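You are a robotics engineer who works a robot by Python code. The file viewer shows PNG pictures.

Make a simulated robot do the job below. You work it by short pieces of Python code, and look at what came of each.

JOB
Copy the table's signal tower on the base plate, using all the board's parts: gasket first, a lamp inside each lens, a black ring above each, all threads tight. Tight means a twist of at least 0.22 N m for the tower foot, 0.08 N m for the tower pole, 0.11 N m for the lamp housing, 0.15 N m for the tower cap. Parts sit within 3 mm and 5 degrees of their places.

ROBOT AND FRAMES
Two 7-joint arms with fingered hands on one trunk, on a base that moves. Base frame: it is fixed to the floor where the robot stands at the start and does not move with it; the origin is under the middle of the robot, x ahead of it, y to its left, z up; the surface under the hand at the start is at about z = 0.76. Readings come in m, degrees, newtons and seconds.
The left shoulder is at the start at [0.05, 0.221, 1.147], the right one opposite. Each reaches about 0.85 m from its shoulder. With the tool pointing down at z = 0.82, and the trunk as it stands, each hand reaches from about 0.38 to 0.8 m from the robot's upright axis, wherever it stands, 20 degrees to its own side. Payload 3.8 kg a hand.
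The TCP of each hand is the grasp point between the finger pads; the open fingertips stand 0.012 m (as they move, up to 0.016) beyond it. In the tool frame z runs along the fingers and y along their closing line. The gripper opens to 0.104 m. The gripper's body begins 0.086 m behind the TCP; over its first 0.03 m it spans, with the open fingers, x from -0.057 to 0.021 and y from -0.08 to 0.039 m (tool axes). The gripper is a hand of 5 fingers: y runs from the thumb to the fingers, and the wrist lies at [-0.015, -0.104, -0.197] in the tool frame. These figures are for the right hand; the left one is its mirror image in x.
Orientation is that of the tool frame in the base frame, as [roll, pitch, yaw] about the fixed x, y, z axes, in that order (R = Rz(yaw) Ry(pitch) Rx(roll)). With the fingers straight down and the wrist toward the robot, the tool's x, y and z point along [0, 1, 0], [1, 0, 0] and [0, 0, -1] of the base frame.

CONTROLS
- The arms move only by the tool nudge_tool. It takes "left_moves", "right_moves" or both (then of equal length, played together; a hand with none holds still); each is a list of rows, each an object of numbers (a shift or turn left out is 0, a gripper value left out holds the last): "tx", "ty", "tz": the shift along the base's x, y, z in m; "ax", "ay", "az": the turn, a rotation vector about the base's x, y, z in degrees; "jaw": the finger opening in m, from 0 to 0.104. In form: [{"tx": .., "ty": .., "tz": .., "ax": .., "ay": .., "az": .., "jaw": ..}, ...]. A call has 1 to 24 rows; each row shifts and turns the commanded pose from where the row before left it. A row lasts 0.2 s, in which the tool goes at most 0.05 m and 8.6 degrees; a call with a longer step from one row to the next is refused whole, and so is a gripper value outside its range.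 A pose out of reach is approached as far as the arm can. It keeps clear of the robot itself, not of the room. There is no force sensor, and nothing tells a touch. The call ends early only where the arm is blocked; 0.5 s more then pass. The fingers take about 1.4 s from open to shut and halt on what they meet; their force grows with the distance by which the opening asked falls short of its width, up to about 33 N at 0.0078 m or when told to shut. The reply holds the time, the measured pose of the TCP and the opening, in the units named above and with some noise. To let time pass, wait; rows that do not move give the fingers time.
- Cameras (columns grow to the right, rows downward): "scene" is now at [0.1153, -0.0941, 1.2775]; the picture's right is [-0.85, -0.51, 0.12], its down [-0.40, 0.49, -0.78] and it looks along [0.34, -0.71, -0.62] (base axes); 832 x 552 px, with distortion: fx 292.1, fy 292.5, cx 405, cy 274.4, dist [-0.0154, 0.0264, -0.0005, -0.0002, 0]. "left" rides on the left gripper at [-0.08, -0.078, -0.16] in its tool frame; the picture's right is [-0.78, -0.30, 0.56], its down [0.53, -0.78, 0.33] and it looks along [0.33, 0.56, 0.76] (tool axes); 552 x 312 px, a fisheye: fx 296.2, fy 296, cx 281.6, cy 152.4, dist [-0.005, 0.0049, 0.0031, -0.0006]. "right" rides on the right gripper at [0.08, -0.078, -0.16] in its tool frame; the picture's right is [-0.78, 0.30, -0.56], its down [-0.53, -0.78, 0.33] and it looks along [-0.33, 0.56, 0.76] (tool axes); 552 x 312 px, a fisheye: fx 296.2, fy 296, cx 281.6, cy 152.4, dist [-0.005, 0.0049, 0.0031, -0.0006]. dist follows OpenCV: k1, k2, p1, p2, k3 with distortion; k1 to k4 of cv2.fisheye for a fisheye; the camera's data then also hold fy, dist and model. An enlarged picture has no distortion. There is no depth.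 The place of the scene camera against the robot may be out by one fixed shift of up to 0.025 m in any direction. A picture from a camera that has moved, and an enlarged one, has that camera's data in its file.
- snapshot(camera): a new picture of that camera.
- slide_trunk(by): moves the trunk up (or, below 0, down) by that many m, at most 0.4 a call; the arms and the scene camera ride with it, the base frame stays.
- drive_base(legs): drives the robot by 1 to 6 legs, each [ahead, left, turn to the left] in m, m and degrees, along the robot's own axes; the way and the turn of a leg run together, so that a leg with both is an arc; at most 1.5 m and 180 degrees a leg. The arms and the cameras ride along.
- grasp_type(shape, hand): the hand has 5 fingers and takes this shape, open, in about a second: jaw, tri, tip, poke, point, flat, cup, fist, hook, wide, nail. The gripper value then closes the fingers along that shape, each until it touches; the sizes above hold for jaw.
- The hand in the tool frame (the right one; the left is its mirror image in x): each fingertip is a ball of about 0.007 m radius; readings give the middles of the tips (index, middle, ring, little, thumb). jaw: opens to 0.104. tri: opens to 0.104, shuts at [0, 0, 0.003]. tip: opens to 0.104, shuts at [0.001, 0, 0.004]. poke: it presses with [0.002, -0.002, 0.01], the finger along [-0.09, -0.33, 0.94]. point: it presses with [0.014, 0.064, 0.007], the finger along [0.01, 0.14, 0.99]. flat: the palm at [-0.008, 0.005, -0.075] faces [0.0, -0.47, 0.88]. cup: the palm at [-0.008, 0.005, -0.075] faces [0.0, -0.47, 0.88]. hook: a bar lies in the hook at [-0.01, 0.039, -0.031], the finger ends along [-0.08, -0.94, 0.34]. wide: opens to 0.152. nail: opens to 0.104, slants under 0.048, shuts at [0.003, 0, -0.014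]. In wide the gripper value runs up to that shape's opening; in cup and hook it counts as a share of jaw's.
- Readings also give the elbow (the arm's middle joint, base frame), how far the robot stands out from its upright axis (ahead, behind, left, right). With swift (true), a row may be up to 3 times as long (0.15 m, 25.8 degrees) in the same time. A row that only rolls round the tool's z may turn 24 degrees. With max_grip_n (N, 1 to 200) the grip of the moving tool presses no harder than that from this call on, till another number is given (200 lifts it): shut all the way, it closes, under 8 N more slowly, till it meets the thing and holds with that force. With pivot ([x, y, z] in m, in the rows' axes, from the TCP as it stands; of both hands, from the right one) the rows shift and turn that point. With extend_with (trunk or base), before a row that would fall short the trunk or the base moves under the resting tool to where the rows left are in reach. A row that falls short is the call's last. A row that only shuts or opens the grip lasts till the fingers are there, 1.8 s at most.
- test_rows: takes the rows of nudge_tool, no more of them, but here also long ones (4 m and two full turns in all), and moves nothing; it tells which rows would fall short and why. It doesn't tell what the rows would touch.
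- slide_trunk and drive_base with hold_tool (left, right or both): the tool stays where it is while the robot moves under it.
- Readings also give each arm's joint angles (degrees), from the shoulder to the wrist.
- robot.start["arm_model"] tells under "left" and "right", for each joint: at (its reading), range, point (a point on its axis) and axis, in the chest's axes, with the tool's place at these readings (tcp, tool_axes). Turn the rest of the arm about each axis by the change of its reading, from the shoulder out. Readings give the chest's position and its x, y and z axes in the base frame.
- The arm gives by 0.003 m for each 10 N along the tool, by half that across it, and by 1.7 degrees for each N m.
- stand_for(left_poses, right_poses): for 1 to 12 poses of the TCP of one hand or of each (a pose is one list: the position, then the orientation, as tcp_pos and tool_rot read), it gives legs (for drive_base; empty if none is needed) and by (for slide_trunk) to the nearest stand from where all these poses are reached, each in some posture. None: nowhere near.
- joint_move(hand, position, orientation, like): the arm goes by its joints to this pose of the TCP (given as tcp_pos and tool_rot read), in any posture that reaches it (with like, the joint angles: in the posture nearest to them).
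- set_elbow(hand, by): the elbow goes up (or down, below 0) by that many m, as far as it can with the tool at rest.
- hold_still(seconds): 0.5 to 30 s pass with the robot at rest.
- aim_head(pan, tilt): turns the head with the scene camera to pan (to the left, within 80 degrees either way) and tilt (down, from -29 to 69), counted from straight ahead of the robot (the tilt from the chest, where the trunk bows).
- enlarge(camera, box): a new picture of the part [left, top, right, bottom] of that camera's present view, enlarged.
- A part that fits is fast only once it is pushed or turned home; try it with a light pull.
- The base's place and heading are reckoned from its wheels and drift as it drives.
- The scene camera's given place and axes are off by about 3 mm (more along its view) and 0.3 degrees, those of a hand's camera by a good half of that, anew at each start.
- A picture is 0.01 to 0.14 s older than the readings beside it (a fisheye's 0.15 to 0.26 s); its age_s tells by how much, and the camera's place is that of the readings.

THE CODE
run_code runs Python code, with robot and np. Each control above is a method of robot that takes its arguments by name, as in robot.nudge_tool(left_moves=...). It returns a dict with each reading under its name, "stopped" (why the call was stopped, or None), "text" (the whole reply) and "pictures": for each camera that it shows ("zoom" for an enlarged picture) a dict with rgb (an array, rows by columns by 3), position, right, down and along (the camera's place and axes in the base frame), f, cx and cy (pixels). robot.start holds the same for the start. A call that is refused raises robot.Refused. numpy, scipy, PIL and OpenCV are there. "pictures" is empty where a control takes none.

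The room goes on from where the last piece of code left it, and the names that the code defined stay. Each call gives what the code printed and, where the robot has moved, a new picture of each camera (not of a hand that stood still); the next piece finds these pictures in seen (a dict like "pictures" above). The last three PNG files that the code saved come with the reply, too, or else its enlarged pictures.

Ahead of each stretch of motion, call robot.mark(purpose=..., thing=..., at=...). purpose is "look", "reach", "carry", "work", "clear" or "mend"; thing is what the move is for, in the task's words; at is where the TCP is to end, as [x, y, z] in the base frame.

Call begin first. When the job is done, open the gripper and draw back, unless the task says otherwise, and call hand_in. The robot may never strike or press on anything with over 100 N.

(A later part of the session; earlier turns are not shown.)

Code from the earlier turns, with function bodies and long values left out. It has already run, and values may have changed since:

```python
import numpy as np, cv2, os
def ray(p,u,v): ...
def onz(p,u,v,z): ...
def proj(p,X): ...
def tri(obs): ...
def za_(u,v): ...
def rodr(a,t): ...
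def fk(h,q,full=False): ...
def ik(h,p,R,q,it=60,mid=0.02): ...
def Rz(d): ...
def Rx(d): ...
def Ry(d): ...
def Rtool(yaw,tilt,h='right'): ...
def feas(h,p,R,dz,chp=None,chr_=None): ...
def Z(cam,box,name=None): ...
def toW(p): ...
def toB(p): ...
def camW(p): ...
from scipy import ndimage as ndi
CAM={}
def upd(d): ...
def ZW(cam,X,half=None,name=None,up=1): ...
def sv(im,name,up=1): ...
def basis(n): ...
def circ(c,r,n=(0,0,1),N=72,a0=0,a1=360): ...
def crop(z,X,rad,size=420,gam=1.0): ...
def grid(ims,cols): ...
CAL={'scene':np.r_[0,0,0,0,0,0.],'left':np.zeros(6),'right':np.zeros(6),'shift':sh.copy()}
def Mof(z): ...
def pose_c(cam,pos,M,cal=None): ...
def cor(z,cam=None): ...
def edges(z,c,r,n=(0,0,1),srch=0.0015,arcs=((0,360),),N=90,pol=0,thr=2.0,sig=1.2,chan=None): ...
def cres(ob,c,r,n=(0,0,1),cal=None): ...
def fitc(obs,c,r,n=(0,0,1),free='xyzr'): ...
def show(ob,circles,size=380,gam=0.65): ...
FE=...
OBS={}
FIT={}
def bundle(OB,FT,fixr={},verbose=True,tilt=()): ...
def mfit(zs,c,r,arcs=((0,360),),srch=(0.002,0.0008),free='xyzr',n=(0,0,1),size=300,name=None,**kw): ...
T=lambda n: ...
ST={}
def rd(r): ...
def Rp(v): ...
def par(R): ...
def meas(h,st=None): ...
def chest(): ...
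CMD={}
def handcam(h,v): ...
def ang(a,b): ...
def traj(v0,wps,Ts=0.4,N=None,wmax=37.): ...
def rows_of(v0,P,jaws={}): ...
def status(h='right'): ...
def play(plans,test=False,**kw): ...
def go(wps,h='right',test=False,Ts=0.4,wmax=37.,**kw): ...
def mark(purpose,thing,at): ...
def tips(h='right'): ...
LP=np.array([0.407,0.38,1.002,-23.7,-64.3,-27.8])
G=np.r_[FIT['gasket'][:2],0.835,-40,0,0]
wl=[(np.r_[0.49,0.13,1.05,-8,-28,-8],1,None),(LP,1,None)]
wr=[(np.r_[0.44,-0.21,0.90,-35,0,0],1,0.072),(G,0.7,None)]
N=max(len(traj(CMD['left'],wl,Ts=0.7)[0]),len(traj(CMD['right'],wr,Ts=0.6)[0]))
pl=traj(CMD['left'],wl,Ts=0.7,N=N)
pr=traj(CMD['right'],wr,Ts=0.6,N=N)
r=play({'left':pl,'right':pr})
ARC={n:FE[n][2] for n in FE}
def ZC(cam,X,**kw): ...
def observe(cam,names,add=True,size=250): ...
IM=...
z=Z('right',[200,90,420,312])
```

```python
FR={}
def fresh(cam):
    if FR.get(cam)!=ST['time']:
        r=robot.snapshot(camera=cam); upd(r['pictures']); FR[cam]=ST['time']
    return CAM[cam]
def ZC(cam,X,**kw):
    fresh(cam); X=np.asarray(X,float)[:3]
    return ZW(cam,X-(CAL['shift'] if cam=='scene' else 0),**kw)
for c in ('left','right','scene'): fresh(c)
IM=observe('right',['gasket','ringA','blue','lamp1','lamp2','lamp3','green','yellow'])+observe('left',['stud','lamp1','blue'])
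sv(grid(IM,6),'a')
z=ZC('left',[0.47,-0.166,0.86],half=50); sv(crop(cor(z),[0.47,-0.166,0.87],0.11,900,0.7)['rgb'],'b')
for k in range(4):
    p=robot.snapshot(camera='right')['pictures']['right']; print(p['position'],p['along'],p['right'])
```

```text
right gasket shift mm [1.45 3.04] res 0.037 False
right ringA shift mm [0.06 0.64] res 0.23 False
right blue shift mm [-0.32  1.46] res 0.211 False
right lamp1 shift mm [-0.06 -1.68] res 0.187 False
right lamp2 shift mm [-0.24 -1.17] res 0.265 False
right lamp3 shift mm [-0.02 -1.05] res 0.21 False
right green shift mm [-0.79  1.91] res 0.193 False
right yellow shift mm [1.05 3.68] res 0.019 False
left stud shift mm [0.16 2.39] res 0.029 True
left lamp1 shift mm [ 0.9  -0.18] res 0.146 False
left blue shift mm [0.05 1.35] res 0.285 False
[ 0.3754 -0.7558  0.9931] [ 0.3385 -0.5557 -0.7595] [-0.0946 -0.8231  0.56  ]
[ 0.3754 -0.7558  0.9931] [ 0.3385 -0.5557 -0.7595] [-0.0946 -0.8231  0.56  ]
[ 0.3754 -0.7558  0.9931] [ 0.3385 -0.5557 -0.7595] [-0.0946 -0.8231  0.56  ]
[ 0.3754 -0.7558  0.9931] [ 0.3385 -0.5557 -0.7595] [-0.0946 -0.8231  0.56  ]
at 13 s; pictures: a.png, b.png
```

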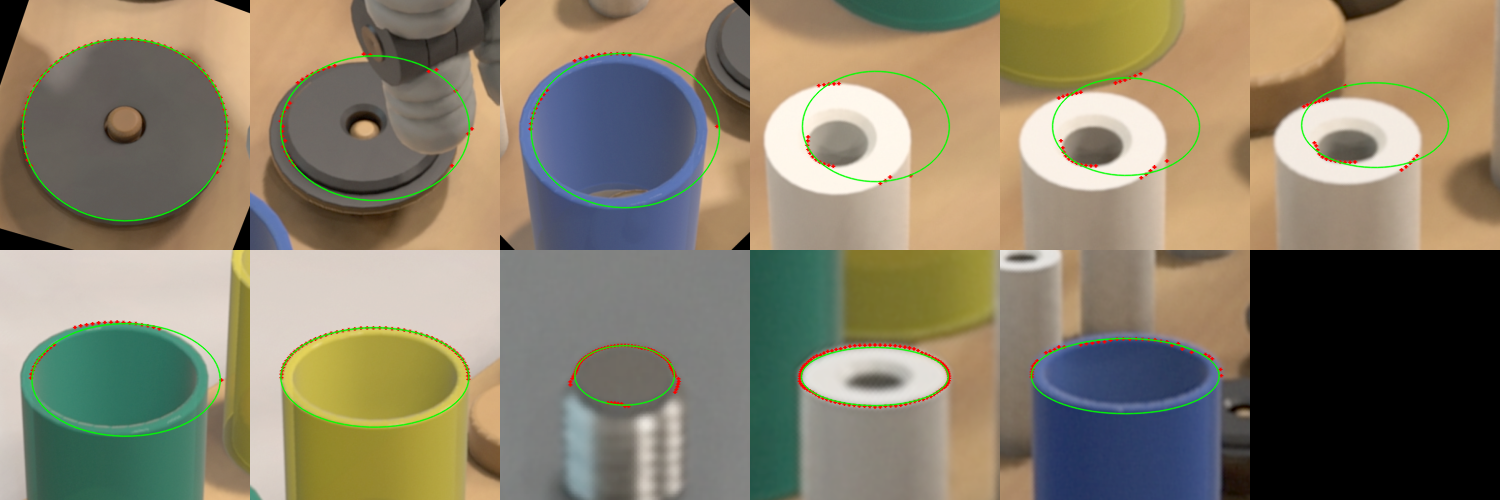

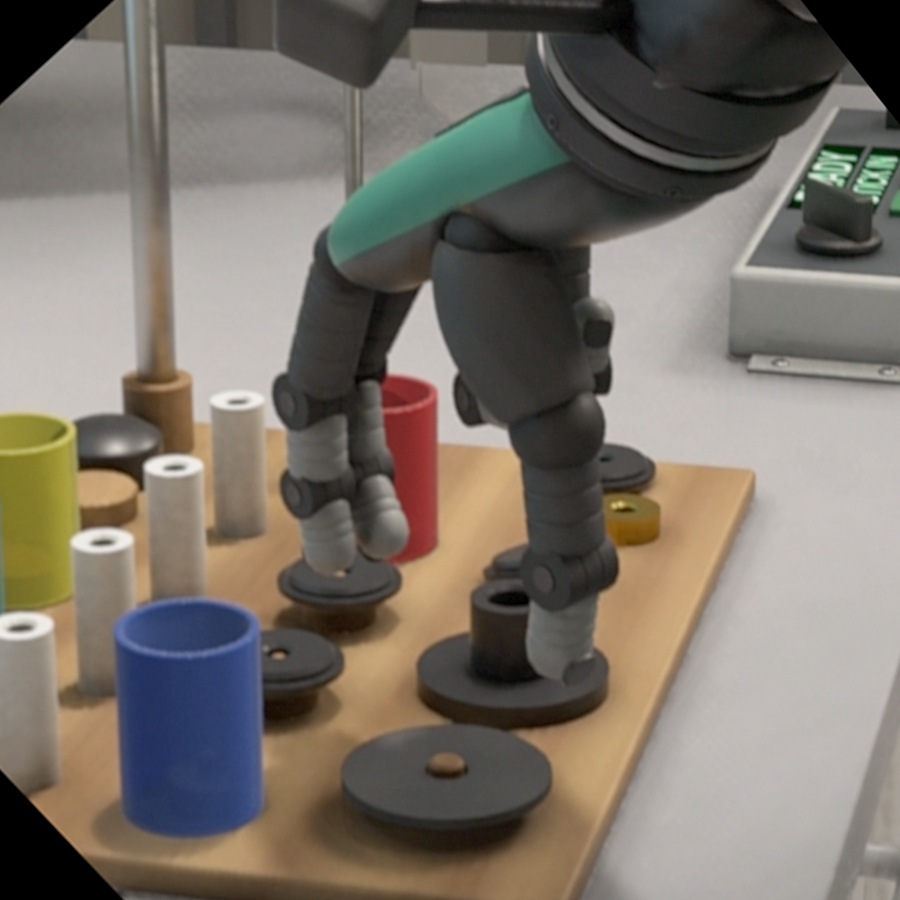

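```python
def coarse(z,c,r,n=(0,0,1),arcs=((0,360),),rad=0.006):
    zc=cor(z); o=zc['position']; c=np.asarray(c,float); px=0.0002; R_=r+rad+0.003
    q=crop(zc,c,R_,size=int(2*R_/px)); im=ndi.gaussian_filter(np.sqrt(q['rgb'].astype(float)+4)*16,(1,1,0))
    gy,gx=np.gradient(im,axis=(0,1)); valid=ndi.binary_erosion(q['rgb'].sum(2)>0,iterations=4)
    a0=np.degrees(np.arctan2(*(o-c)[1::-1])); t=np.radians(np.concatenate([np.arange(a,b,5) for a,b in arcs])+a0)
    a,b,nn=basis(n)
    uv=proj(q,c+r*(np.outer(np.cos(t),a)+np.outer(np.sin(t),b))); tg=proj(q,c+r*(np.outer(np.cos(t+.01),a)+np.outer(np.sin(t+.01),b)))-uv
    tg/=np.linalg.norm(tg,axis=1)[:,None]; K=int(rad/px); S=np.zeros((2*K+1,2*K+1))
    for (u,v),(tx,ty) in zip(np.round(uv).astype(int),tg):
        sl=(slice(v-K,v+K+1),slice(u-K,u+K+1))
        g=np.linalg.norm(gx[sl]*ty-gy[sl]*tx,axis=2)-np.linalg.norm(gx[sl]*tx+gy[sl]*ty,axis=2)
        S+=np.sqrt(np.clip(g,0,None))*valid[sl]
    i,j=np.unravel_index(np.argmax(S),S.shape); u,v=proj(q,c)[0]; oo,d=ray(q,u+j-K,v+i-K)
    return oo+d*((c-oo)@nn)/(d@nn)
def observe(cam,names,add=True,size=250,rad=0.005):
    IM=[]; fresh(cam)
    for n in names:
        c,r=FIT[n][:3],FIT[n][3]
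        L=np.linalg.norm(c-CAM[cam]['position']); half=max(44,296*(r+0.01)/L)
        try:
            z=ZC(cam,c,half=half); cc=coarse(z,c,r,arcs=ARC[n],rad=rad)
            for s_ in (0.0008,0.0005):
                ob=edges(z,cc,r,srch=s_,arcs=ARC[n]); x,e=fitc([ob],cc,r,free='xy'); cc=x[:3]
        except Exception as ex: print(n,ex); continue
        ok=e<0.16 and len(ob['rays'])>15
        print(cam,n,'shift mm',((cc-c)*1e3)[:2].round(2),'res',round(e,3),ok)
        if ok and add: OBS[n].append(ob)
        IM.append(show(ob,[(cc,r)],size))
    return IM
OBS['stud']=OBS['stud'][:2]
ARC['stud']=((-60,60),(110,250))
IM=observe('right',['gasket','blue','lamp1','lamp2','lamp3','lamp4','green','yellow'])+observe('left',['stud','lamp1','lamp2','lamp3','lamp4','blue','gasket','green'])+observe('scene',['housing','ringF'])
sv(grid(IM,6),'a')
```

```text
right gasket shift mm [1.49 3.11] res 0.04 True
right blue shift mm [1.46 2.92] res 0.029 True
right lamp1 shift mm [1.39 2.93] res 0.043 True
right lamp2 shift mm [1.37 3.13] res 0.064 True
right lamp3 shift mm [1.29 3.23] res 0.02 True
right lamp4 shift mm [1.18 3.46] res 0.02 True
right green shift mm [1.18 3.21] res 0.018 True
Traceback (most recent call last):
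  File "code23", line 33, in <module>
    IM=observe('right',['gasket','blue','lamp1','lamp2','lamp3','lamp4','green','yellow'])+observe('left',['stud','lamp1','lamp2','lamp3','lamp4','blue','gasket','green'])+observe('scene',['housing','ringF'])
       ~~~~~~~^^^^^^^^^^^^^^^^^^^^^^^^^^^^^^^^^^^^^^^^^^^^^^^^^^^^^^^^^^^^^^^^^^^^^^^^^^^^
  File "code23", line 28, in observe
    if ok and add: OBS[n].append(ob)
                   ~~~^^^
KeyError: 'green'
at 13 s; pictures: 127_zoom.png, 128_zoom.png, 129_zoom.png
```

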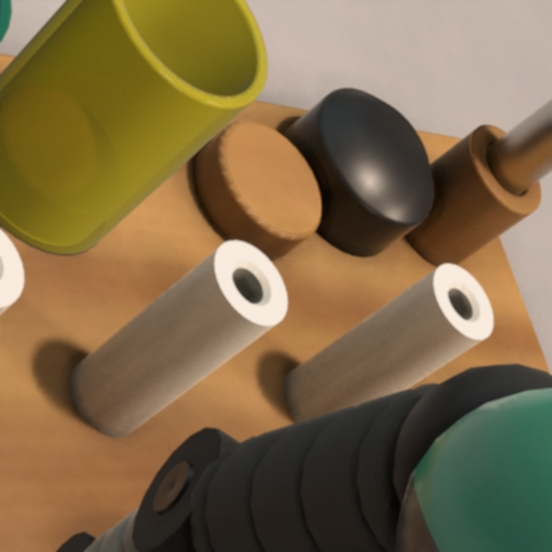

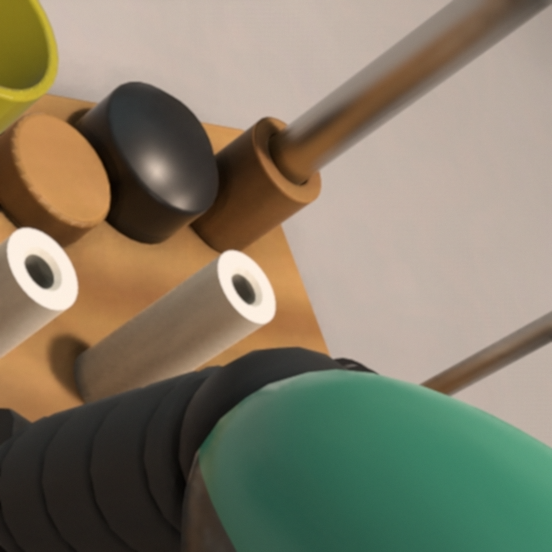

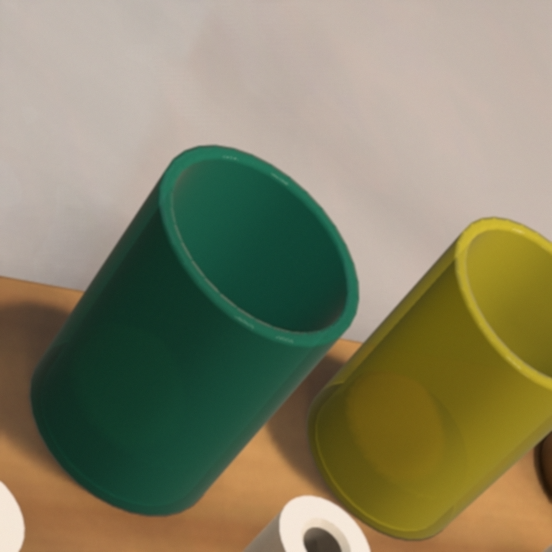

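```python
OBS['green']=mfit(T('green')[1:],FIT['green'][:3],0.0182,arcs=((85,275),),srch=(0.002,0.001))[2]
IM=observe('right',['green','yellow'])+observe('left',['stud','lamp1','lamp2','lamp3','lamp4','blue','gasket','green'])+observe('scene',['housing','ringF'])
sv(grid(IM,6),'a')
cal,F=bundle(OBS,FIT)
```

```text
right green shift mm [1.18 3.21] res 0.018 True
right yellow shift mm [1.05 3.67] res 0.017 True
left stud shift mm [0.16 2.43] res 0.027 True
left lamp1 shift mm [ 0.94 -0.18] res 0.15 True
left lamp2 shift mm [ 0.69 -0.42] res 0.135 True
left lamp3 shift mm [ 1.6  -1.86] res 0.073 True
left lamp4 shift mm [ 0.83 -1.45] res 0.091 True
left blue shift mm [-0.86  1.26] res 0.055 True
left gasket shift mm [0.14 0.09] res 0.037 True
left green shift mm [ 1.2  -0.02] res 0.092 True
scene housing shift mm [0.06 0.08] res 0.021 True
scene ringF shift mm [0.07 0.02] res 0.026 True
scene [-0.0272  0.3479  0.6159] [ 0.2464 -0.0001  0.1947]
left [-1.0556 -0.87   -0.0607] [-0.0844 -0.0737  0.0239]
right [ 0.3765 -0.0003  0.9423] [ 0.0564 -0.1208  0.0516]
shift [ -0.2356   0.86   -13.3503] []
gasket [ 0.4729 -0.1645  0.7812  0.0269] [0.04 0.07 0.05 0.09 0.06]
ringA [ 0.5335 -0.2144  0.783   0.0185] [0.05 0.06 0.03]
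ringB [ 0.5334 -0.2743  0.7831  0.0185] [0.05 0.05 0.04]
ringF [ 0.4827 -0.4056  0.7752  0.0185] [0.03 0.03 0.04 0.02]
brass [ 0.4658 -0.3612  0.779   0.0115] [0.03 0.04 0.04]
lamp1 [ 0.5829 -0.1539  0.8139  0.0086] [0.05 0.04 0.01 0.03 0.09]
lamp2 [ 0.5833 -0.2139  0.8139  0.0086] [0.03 0.05 0.02 0.04 0.13]
lamp3 [ 0.5836 -0.274   0.8139  0.0086] [0.09 0.03 0.02 0.02 0.34]
lamp4 [ 0.584  -0.3341  0.8138  0.0086] [0.04 0.04 0.04 0.01 0.09]
blue [ 0.5366 -0.1504  0.8197  0.0183] [0.03 0.05 0.05 0.03 0.47]
red [ 0.5383 -0.3349  0.8199  0.0183] [0.06 0.04 0.03]
yellow [ 0.6337 -0.2736  0.8201  0.0182] [0.03 0.02 0.03]
stud [0.481  0.0831 0.785  0.004 ] [0.02 0.03 0.02]
foot [ 0.4732 -0.2396  0.777   0.027 ] [0.05 0.07 0.05]
housing [ 0.5642 -0.3991  0.7903  0.0182] [0.03 0.02 0.04 0.03]
green [ 0.6333 -0.2136  0.82    0.0182] [0.04 0.02 0.05 0.08]
at 13 s; pictures: a.png
```

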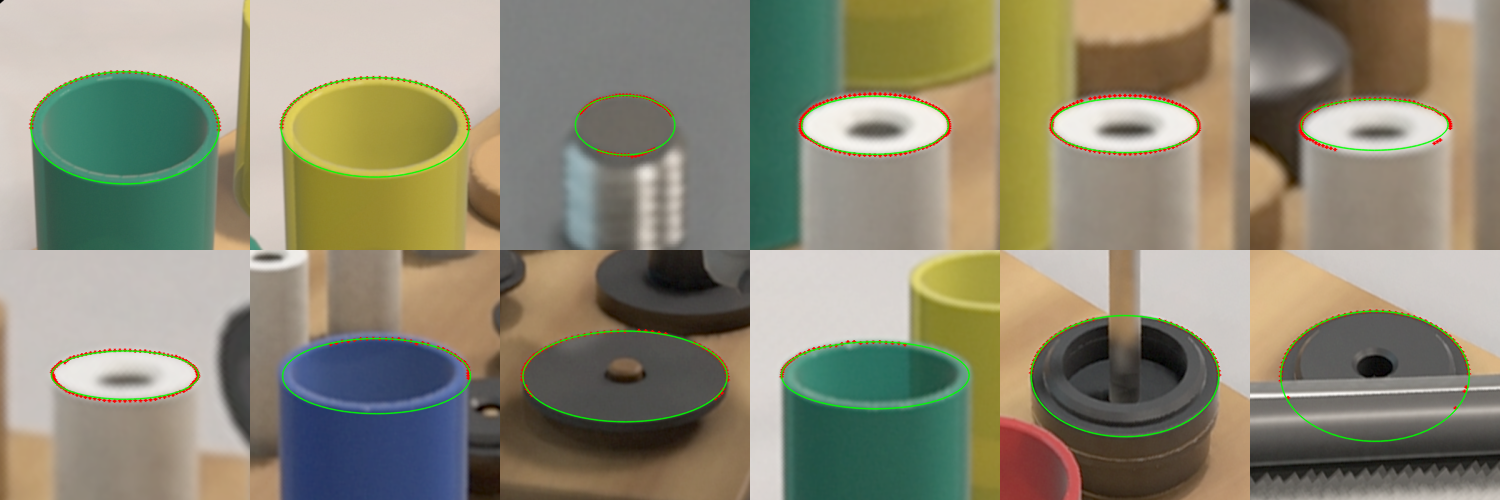

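```python
CAL.update({k:v.copy() for k,v in cal.items()}); FIT.update(F)
OBS['lamp3'].pop(); OBS['blue'].pop()
def grip(j,h='right',**kw):
    r=rd(robot.nudge_tool(**{h+'_moves':[{'jaw':j}]},**kw)); status(h); print(np.array(ST[h+'_fingertips'])[[0,1,4]]); return r
G=np.r_[FIT['gasket'][:2],0.7845,-40,0,0]
mark('reach','gasket',G)
go([(np.r_[G[:2],0.805,G[3:]],0.5,None),(G,0.3,None)])
grip(0,max_grip_n=8)
def views(X,rad,cams=('scene','left','right'),size=500,name='a',gam=0.7):
    out={};X=np.asarray(X,float)[:3]
    for c in cams:
        fresh(c); L=np.linalg.norm(X-CAM[c]['position'])
        try: out[c]=ZC(c,X,half=max(44,296*rad/L*1.25))
        except Exception as e: print(c,e)
    if name: sv(grid([crop(cor(z),X,rad,size,gam)['rgb'] for z in out.values()],len(out)),name)
    return out
V=views(G,0.05)
```

```text
right t 14.5 pos [ 0.4742 -0.1644  0.7845] par [-39.8  -0.3   0.1] err mm [1.3 0.1 0. ] deg [-0.17  0.27  0.2 ] gap 0.0715 q [  38   36  -53  114    8 -103   89] stopped: None
right t 16.0 pos [ 0.4743 -0.1643  0.7849] par [-39.8  -0.2  -0.1] err mm [1.4 0.2 0.4] deg [-0.22  0.05  0.2 ] gap 0.048 q [  38   36  -53  114    8 -103   89] stopped: None
[[ 0.0083  0.0275  0.0053]
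 [-0.0092  0.0327  0.004 ]
 [ 0.     -0.0359  0.0029]]
at 16 s; pictures: scene, right, a.png
```

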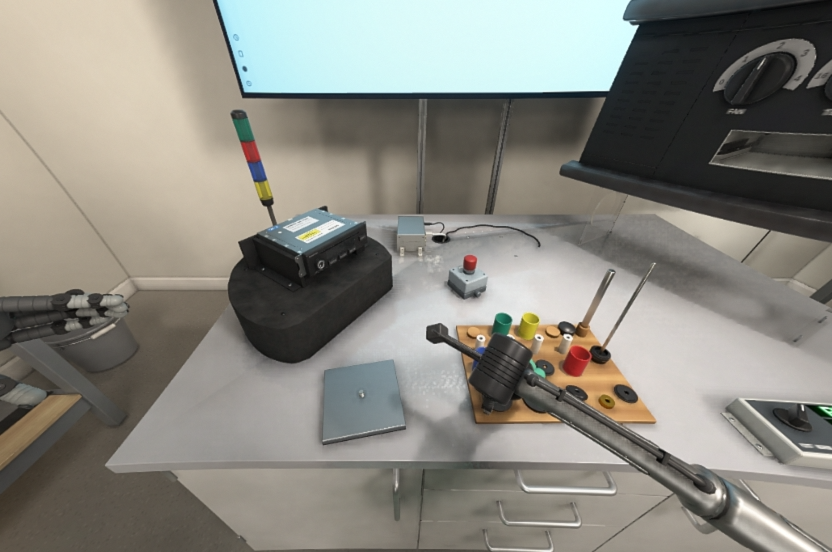

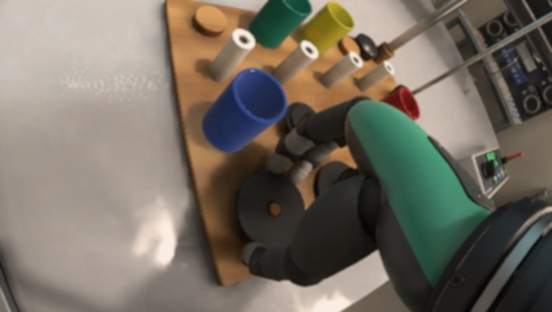

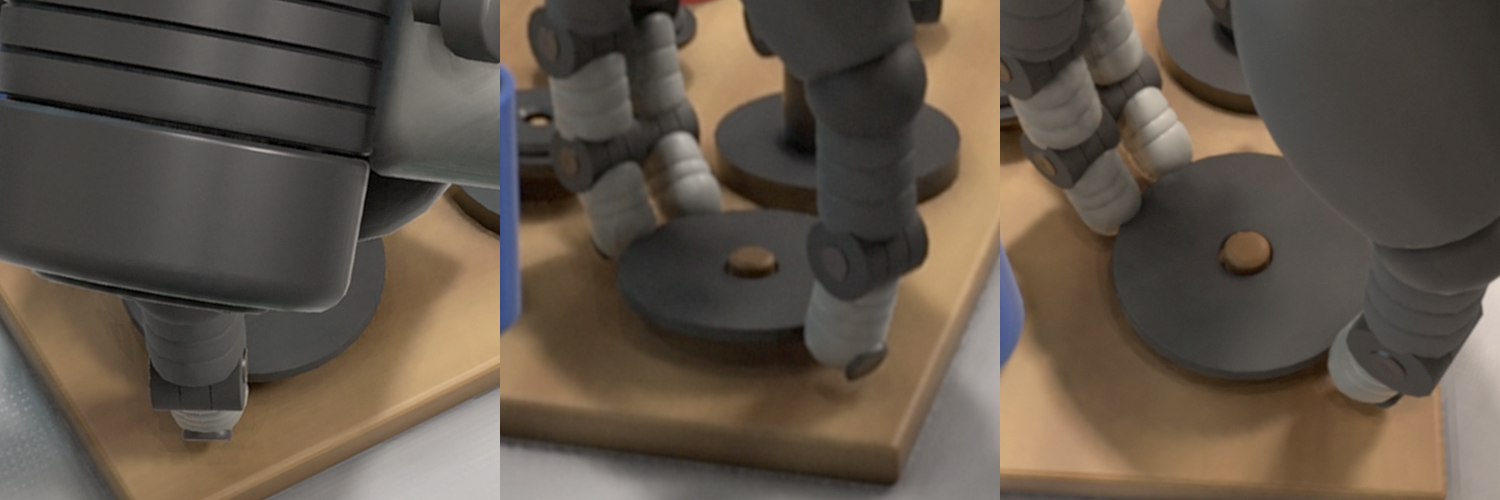

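```python
def overlay(z,X,rad,size=700,gam=0.7,balls=(),circles=(),lines=()):
    q=crop(cor(z),X,rad,size,gam); im=q['rgb'].copy()
    for b in balls:
        uv=proj(q,b)[0]; rr=q['f']*0.007/np.linalg.norm(b-q['position'])
        cv2.circle(im,tuple(np.round(uv*16).astype(int)),int(rr*16),(255,255,0),1,cv2.LINE_AA,4)
    for cc in circles: cv2.polylines(im,[np.round(proj(q,circ(*cc))*16).astype(np.int32)],True,(0,255,0),1,cv2.LINE_AA,4)
    for l in lines: cv2.polylines(im,[np.round(proj(q,l)*16).astype(np.int32)],False,(255,0,0),1,cv2.LINE_AA,4)
    return im
sv(grid([overlay(V[c],G[:3],0.05,800,balls=tips()[[0,1,4]],circles=[(FIT['gasket'][:3],0.0269)]) for c in ('left','right')],2),'a')
```

```text
at 16 s; pictures: a.png
```

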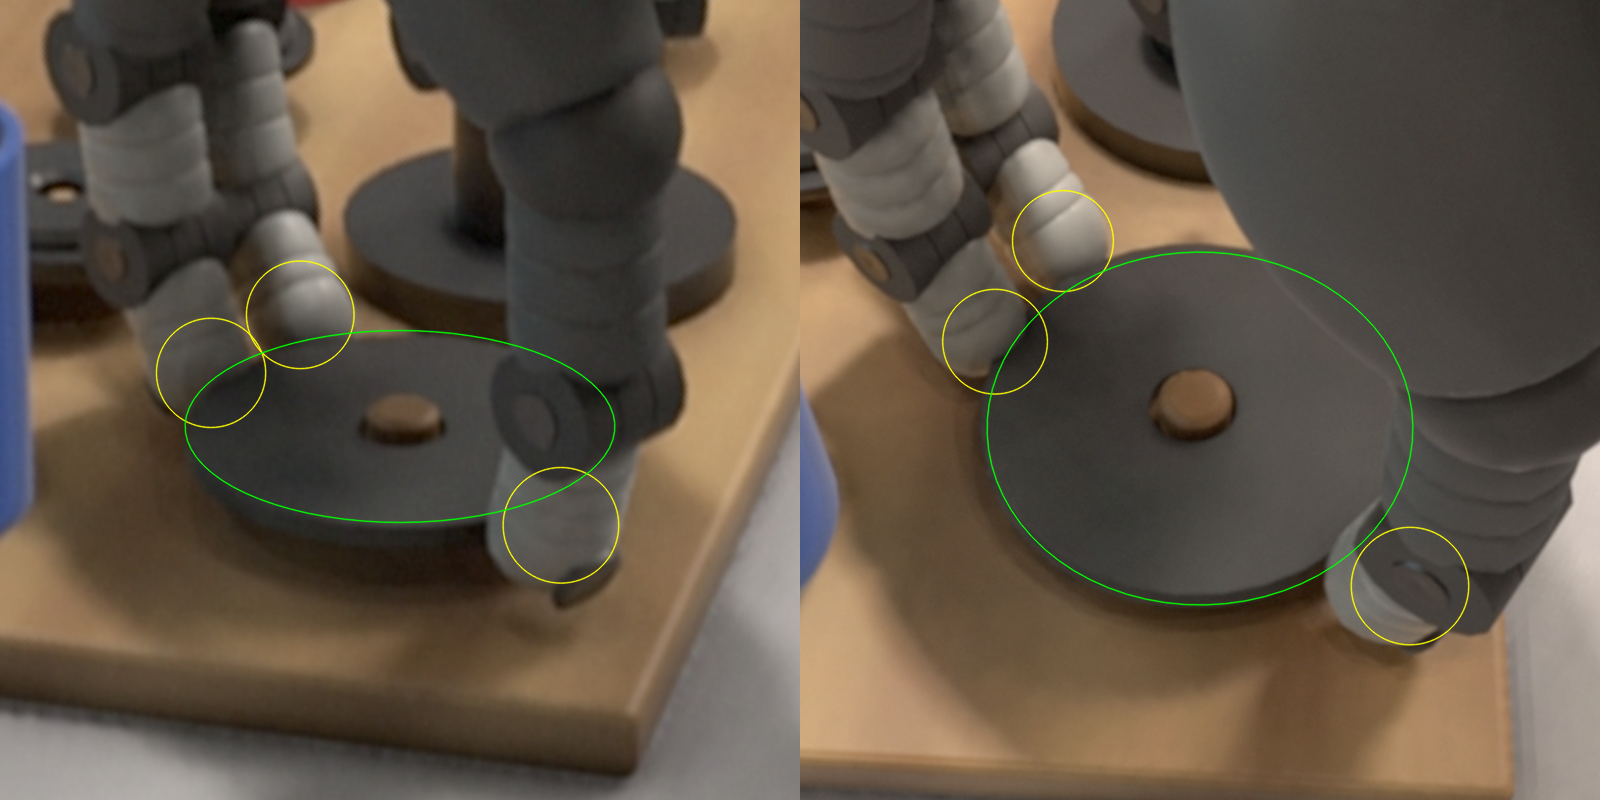

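```python
AX=FIT['stud'][:2].copy()
H=np.r_[AX,0.803,25,0,0]
mark('carry','gasket',H)
wp=[(np.r_[G[:2],0.805,G[3:]],0.25,None),(np.r_[G[0]-0.005,G[1]+0.03,0.845,-33,0,0],0.7,None),(np.r_[AX[0],AX[1]-0.02,0.84,20,0,0],1,None),(H,0.5,None)]
go(wp); print(np.array(ST['right_fingertips'])[[0,1,4]])
V=views(H[:3]-[0,0,0.008],0.05,size=600)
```

```text
right t 19.7 pos [0.4834 0.0839 0.8022] par [25.   0.3 -0.1] err mm [ 2.4  0.8 -0.8] deg [ 0.31  0.04 -0.  ] gap 0.0001 q [ 53  16 -67  99  22 -75  45] stopped: None
[[ 0.0091  0.0025  0.0038]
 [-0.0081  0.0032  0.0038]
 [ 0.     -0.005   0.002 ]]
at 20 s; pictures: scene, right, a.png
```

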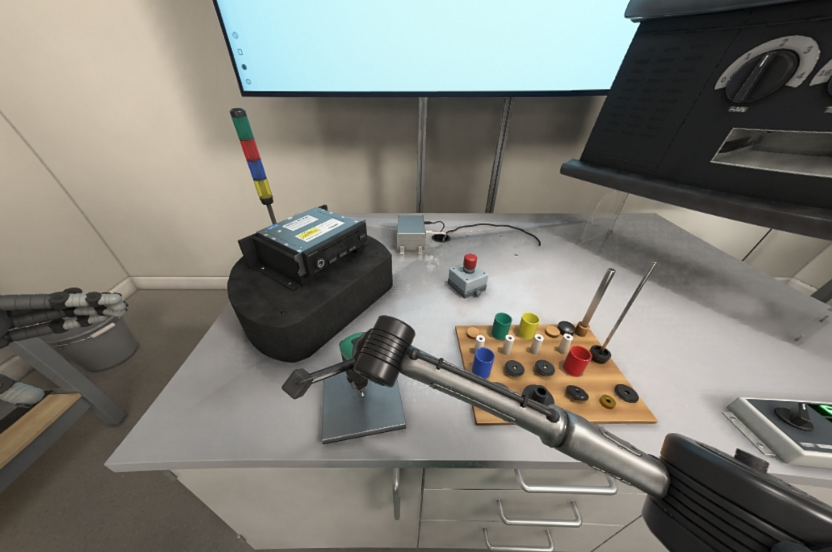

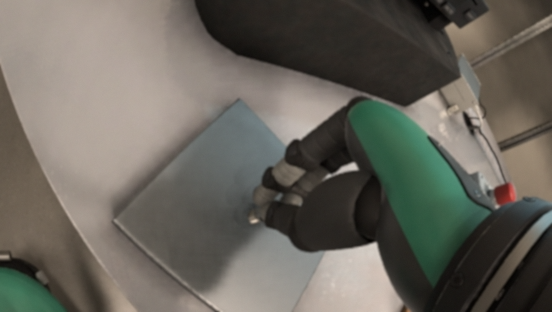

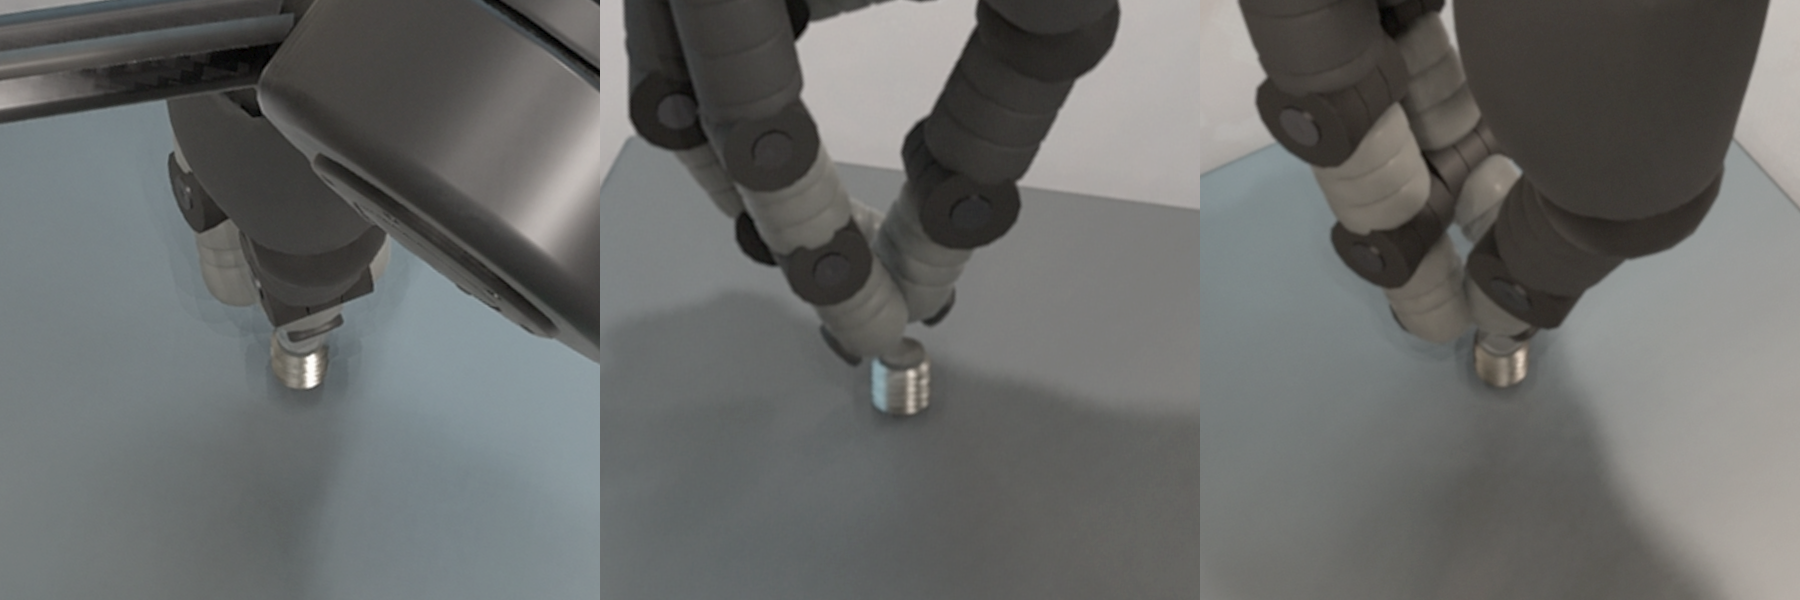

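```python
V2=views(FIT['gasket'][:3],0.06,cams=('scene','left'),size=800)
sv(CAM['left']['rgb'],'b',2)
```

```text
at 20 s; pictures: a.png, b.png
```

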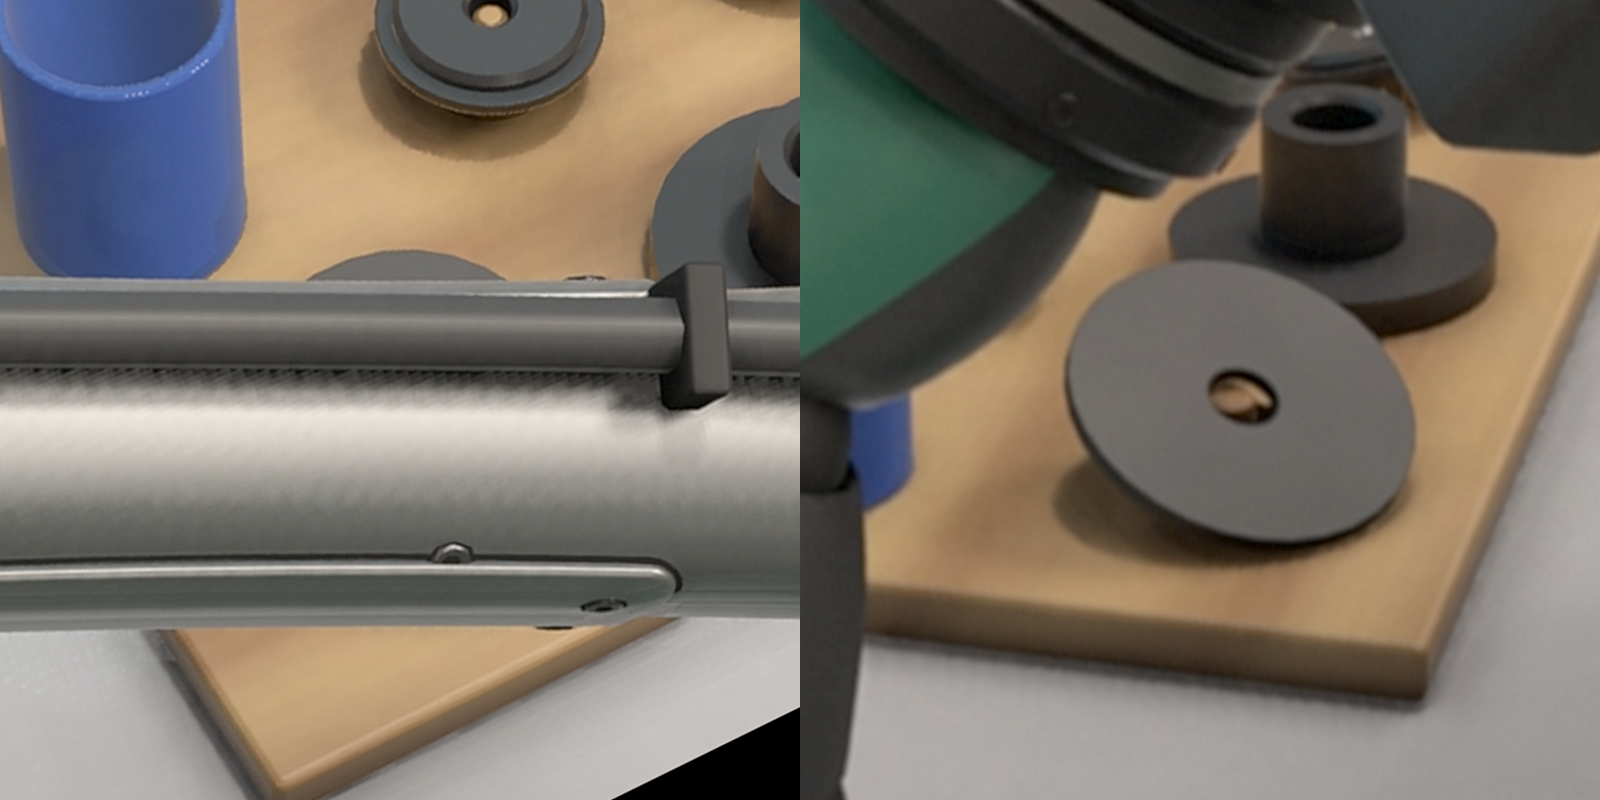

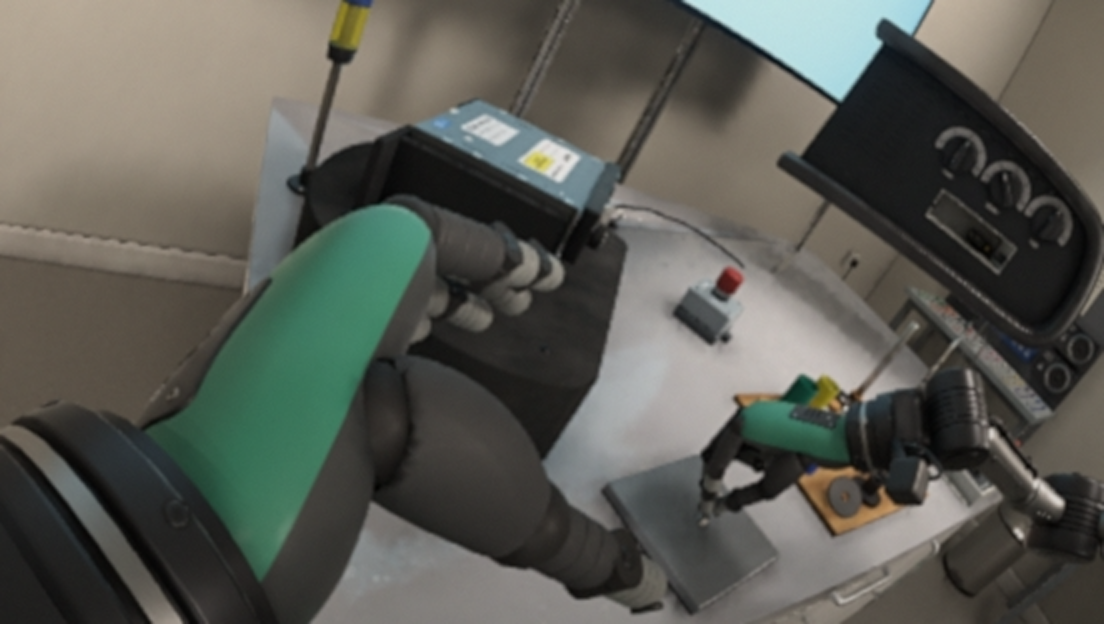

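```python
def fit_free(zs,c,r,n,arcs,srch=(0.003,0.0015,0.0006),free='xyzab',rad=None,size=400,**kw):
    x=np.r_[c,r,n[0]/n[2],n[1]/n[2]]
    for s_ in srch:
        obs=[edges(z,x[:3],x[3],n=(x[4],x[5],1),srch=s_,arcs=a,**kw) for z,a in zip(zs,arcs)]
        x,e=fitc(obs,x[:3],x[3],n=(x[4],x[5],1),free=free)
    return x,e,obs,[show(o,[(x[:3],x[3],(x[4],x[5],1))],size) for o in obs]
q=crop(cor(V2['left']),FIT['gasket'][:3],0.06,800)
c0=onz(q,443,396,0.7845); print(c0)
x,e,obs,ims=fit_free([V2['left'],V2['scene']],c0,0.0269,(-0.3,0.3,1),[((0,360),),((150,210),)])
print(x,e,np.degrees(np.arctan(np.hypot(x[4],x[5]))),np.degrees(np.arctan2(x[5],x[4])))
sv(grid(ims,2),'a')
P=circ(x[:3],x[3],(x[4],x[5],1)); print(P[P[:,2].argmin()],P[P[:,2].argmax()])
zc=V['right']; sv(grid([overlay(V[c],H[:3],0.03,600,balls=tips()[[0,1,4]],circles=[(FIT['stud'][:3],0.004)]) for c in ('scene','left','right')],3),'b')
```

```text
[ 0.4652 -0.1609  0.7845]
[ 0.4656 -0.1624  0.7835  0.0269 -0.4049  0.3325] 0.07218699799454849 27.649993317607407 140.60584430463388
[ 0.4469 -0.1477  0.771 ] [ 0.4843 -0.1772  0.796 ]
at 20 s; pictures: a.png, b.png
```

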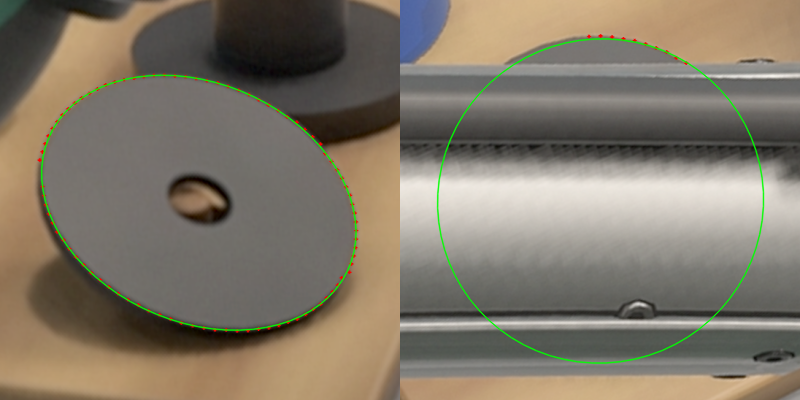

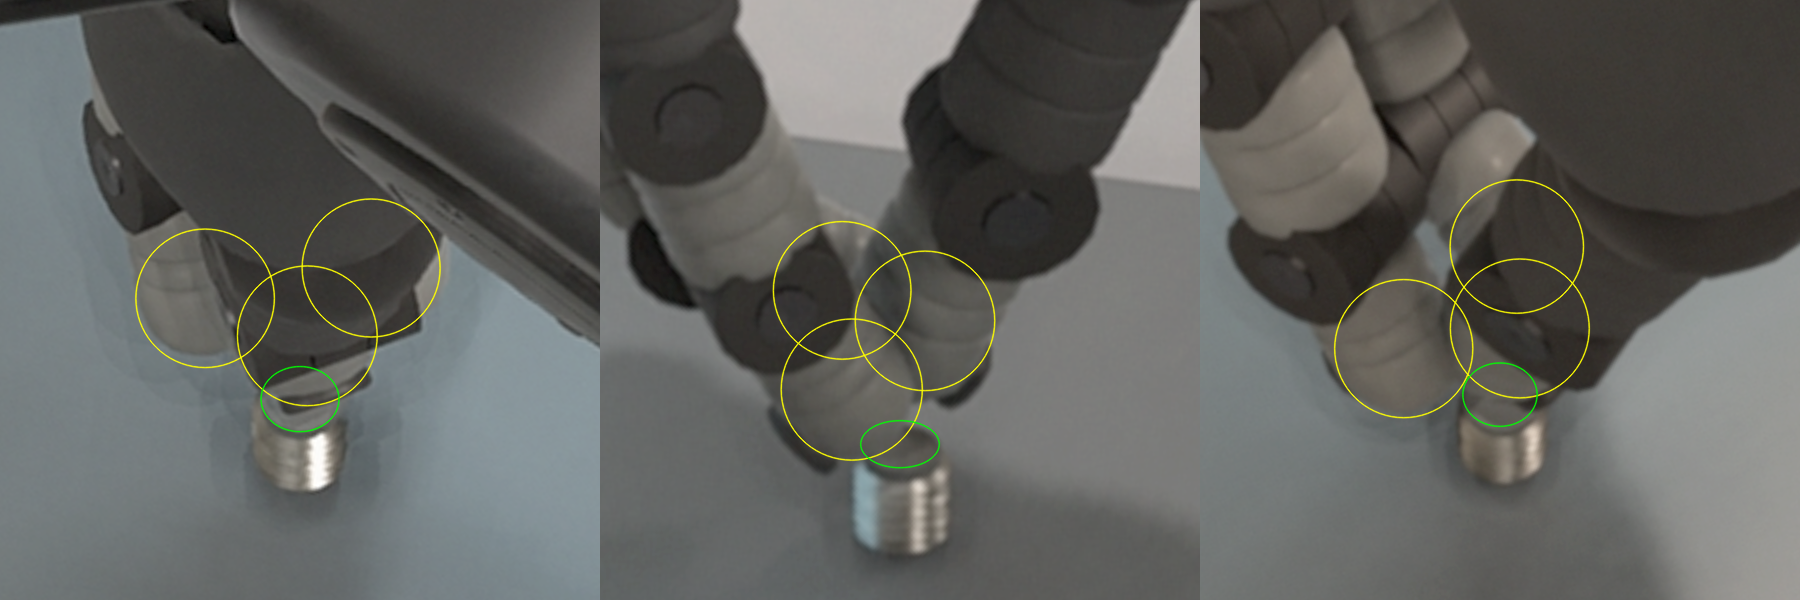

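```python
def sync(h='right'):
    p,R=meas(h); e=par(R); e[0]+=360*np.round((CMD[h][3]-e[0])/360); CMD[h][:6]=np.r_[p,e]
GK=x.copy(); n=np.array([x[4],x[5],1]); n/=np.linalg.norm(n)
sync()
Hh=np.r_[GK[:3]+0.035*n,50.6,-27.6,0]; print(Rp(Hh)[:,2],n)
wp=[(np.r_[0.478,0.06,0.835,28,-3,0],0.6,0.072),(np.r_[0.45,-0.125,0.845,48,-25,0],1,None),(Hh,0.6,None)]
go(wp+[(np.r_[GK[:3],Hh[3:]],0.3,None)],test=True)
```

```text
[ 0.358  -0.2941 -0.8862] [-0.3586  0.2945  0.8858]
13 rows: every row is in reach
right fingertips at the last pose, as now bent (base frame): [[0.397, -0.857, 0.776], [0.411, -0.864, 0.785], [0.391, -0.864, 0.853], [0.397, -0.867, 0.863], [0.4, -0.866, 0.782]]
at 20 s; pictures: scene
```

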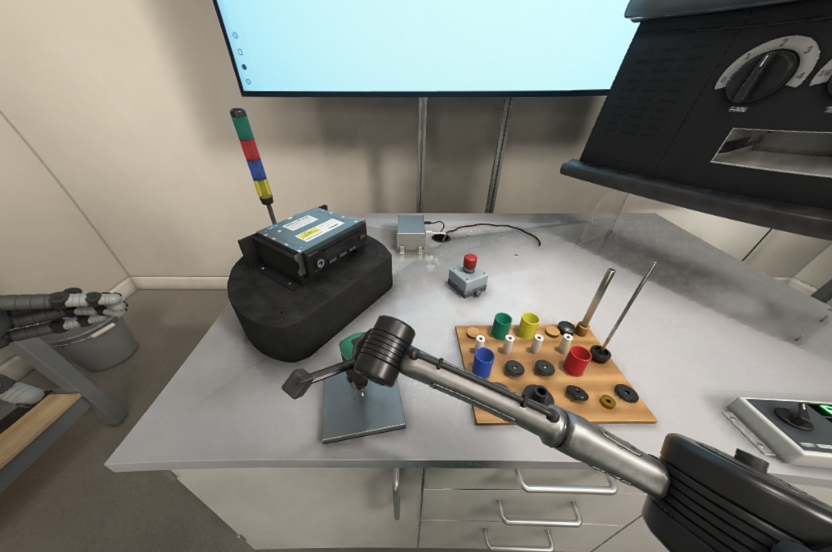

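```python
mark('mend','gasket',Hh)
go(wp)
V=views(GK[:3]+0.012*n,0.055,size=600,name='b')
x,e,obs,ims=fit_free([V['left'],V['right'],V['scene']],GK[:3],0.0269,(GK[4],GK[5],1),[((0,360),),((0,360),),((0,360),)],srch=(0.002,0.001,0.0006))
print(x,e,np.degrees(np.arctan(np.hypot(x[4],x[5]))),np.degrees(np.arctan2(x[5],x[4]))); sv(grid(ims,3),'a')
print(np.array(ST['right_fingertips']))
```

```text
right t 22.1 pos [ 0.4522 -0.1536  0.8145] par [ 50.6 -28.1  -0. ] err mm [-0.9 -1.4 -0. ] deg [-0.32 -0.39 -0.  ] gap 0.0718 q [ 49  63 -69 130  22 -57  17] stopped: None
[ 0.4649 -0.1635  0.7824  0.0269 -0.3537  0.3136] 0.08868031968450611 25.2996752083741 138.44328888606353
[[ 0.0091  0.0428  0.0037]
 [-0.008   0.0421  0.0041]
 [-0.0248 -0.0068 -0.055 ]
 [-0.0367 -0.0084 -0.0621]
 [-0.0006 -0.0434  0.003 ]]
at 22 s; pictures: scene, right, b.png, a.png
```

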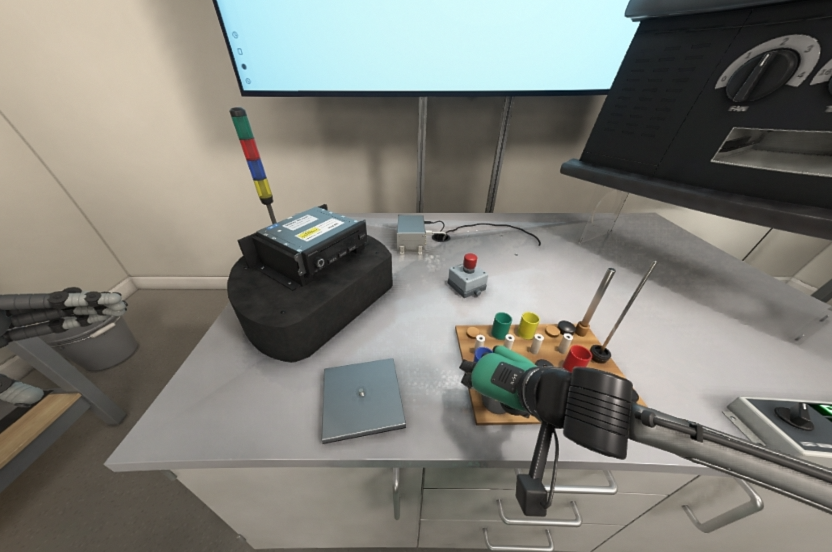

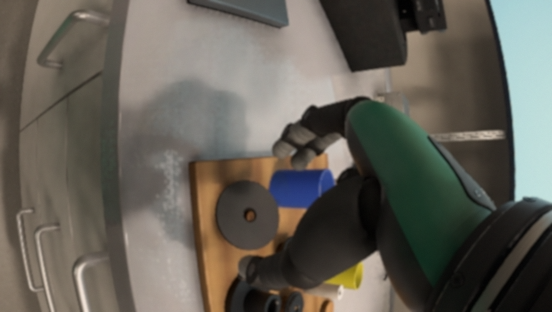

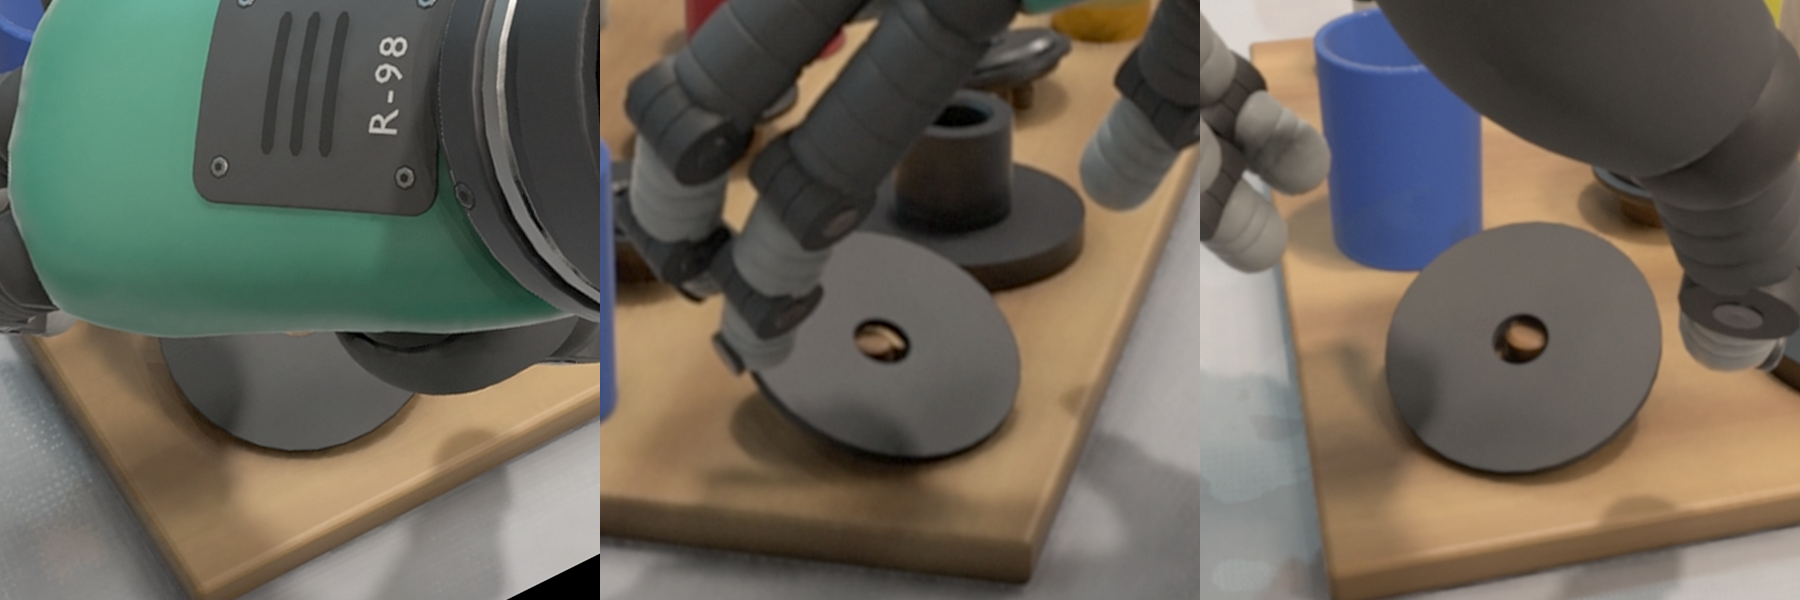

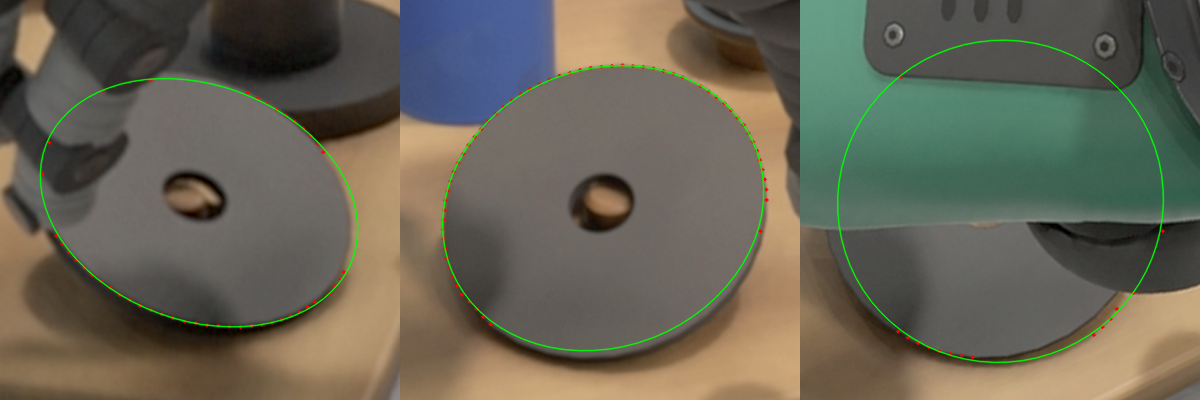

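```python
ARC['stud']=((-60,60),(110,250))
IM=observe('right',['blue'],add=False)+observe('left',['stud','lamp1','lamp2'],add=False)+observe('scene',['stud','lamp2','lamp3','yellow','green'],add=False)
qr=crop(cor(V['right']),GK[:3]+0.012*n,0.055,600); ql=crop(cor(V2['left']),FIT['gasket'][:3],0.06,800)
c0,e=tri([(qr,320.5,338),(ql,444,396)]); print(c0,e)
x,e,obs,ims=fit_free([V2['left'],V['right']],c0,0.0269,(GK[4],GK[5],1),[((0,360),),((0,360),)],srch=(0.0012,0.0006,0.0004),thr=0.7,sig=2)
print(x,e,np.degrees(np.arctan(np.hypot(x[4],x[5]))),np.degrees(np.arctan2(x[5],x[4])))
x2,e,obs,ims2=fit_free([V2['left'],V['right']],c0,0.0054,(x[4],x[5],1),[((0,360),),((0,360),)],srch=(0.0005,0.0004),thr=0.7,free='xyzr')
print(x2,e)
sv(grid(ims+ims2,4),'a'); sv(grid(IM,5),'b')
```

```text
right blue shift mm [-10.98  -0.71] res 0.044 True
left stud shift mm [-0.6   0.71] res 0.03 True
left lamp1 shift mm [-5.03  3.01] res 0.1 True
left lamp2 shift mm [-4.81  3.54] res 0.097 True
scene stud shift mm [0.04 0.04] res 0.015 True
scene lamp2 shift mm [-3.25  1.89] res 0.032 True
scene lamp3 shift mm [-2.68  1.92] res 0.032 True
scene yellow shift mm [-2.72  2.3 ] res 0.022 True
scene green shift mm [-3.   2.2] res 0.018 True
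[ 0.4655 -0.1641  0.7822] [0.0007075285986405307, 0.0007075285986405445]
[ 0.4651 -0.1635  0.7824  0.0269 -0.3496  0.311 ] 0.08978207665742277 25.07476367413417 138.3465213055297
[ 0.4658 -0.1643  0.7821  0.0056 -0.3496  0.311 ] 0.13287351158213512
at 22 s; pictures: a.png, b.png
```

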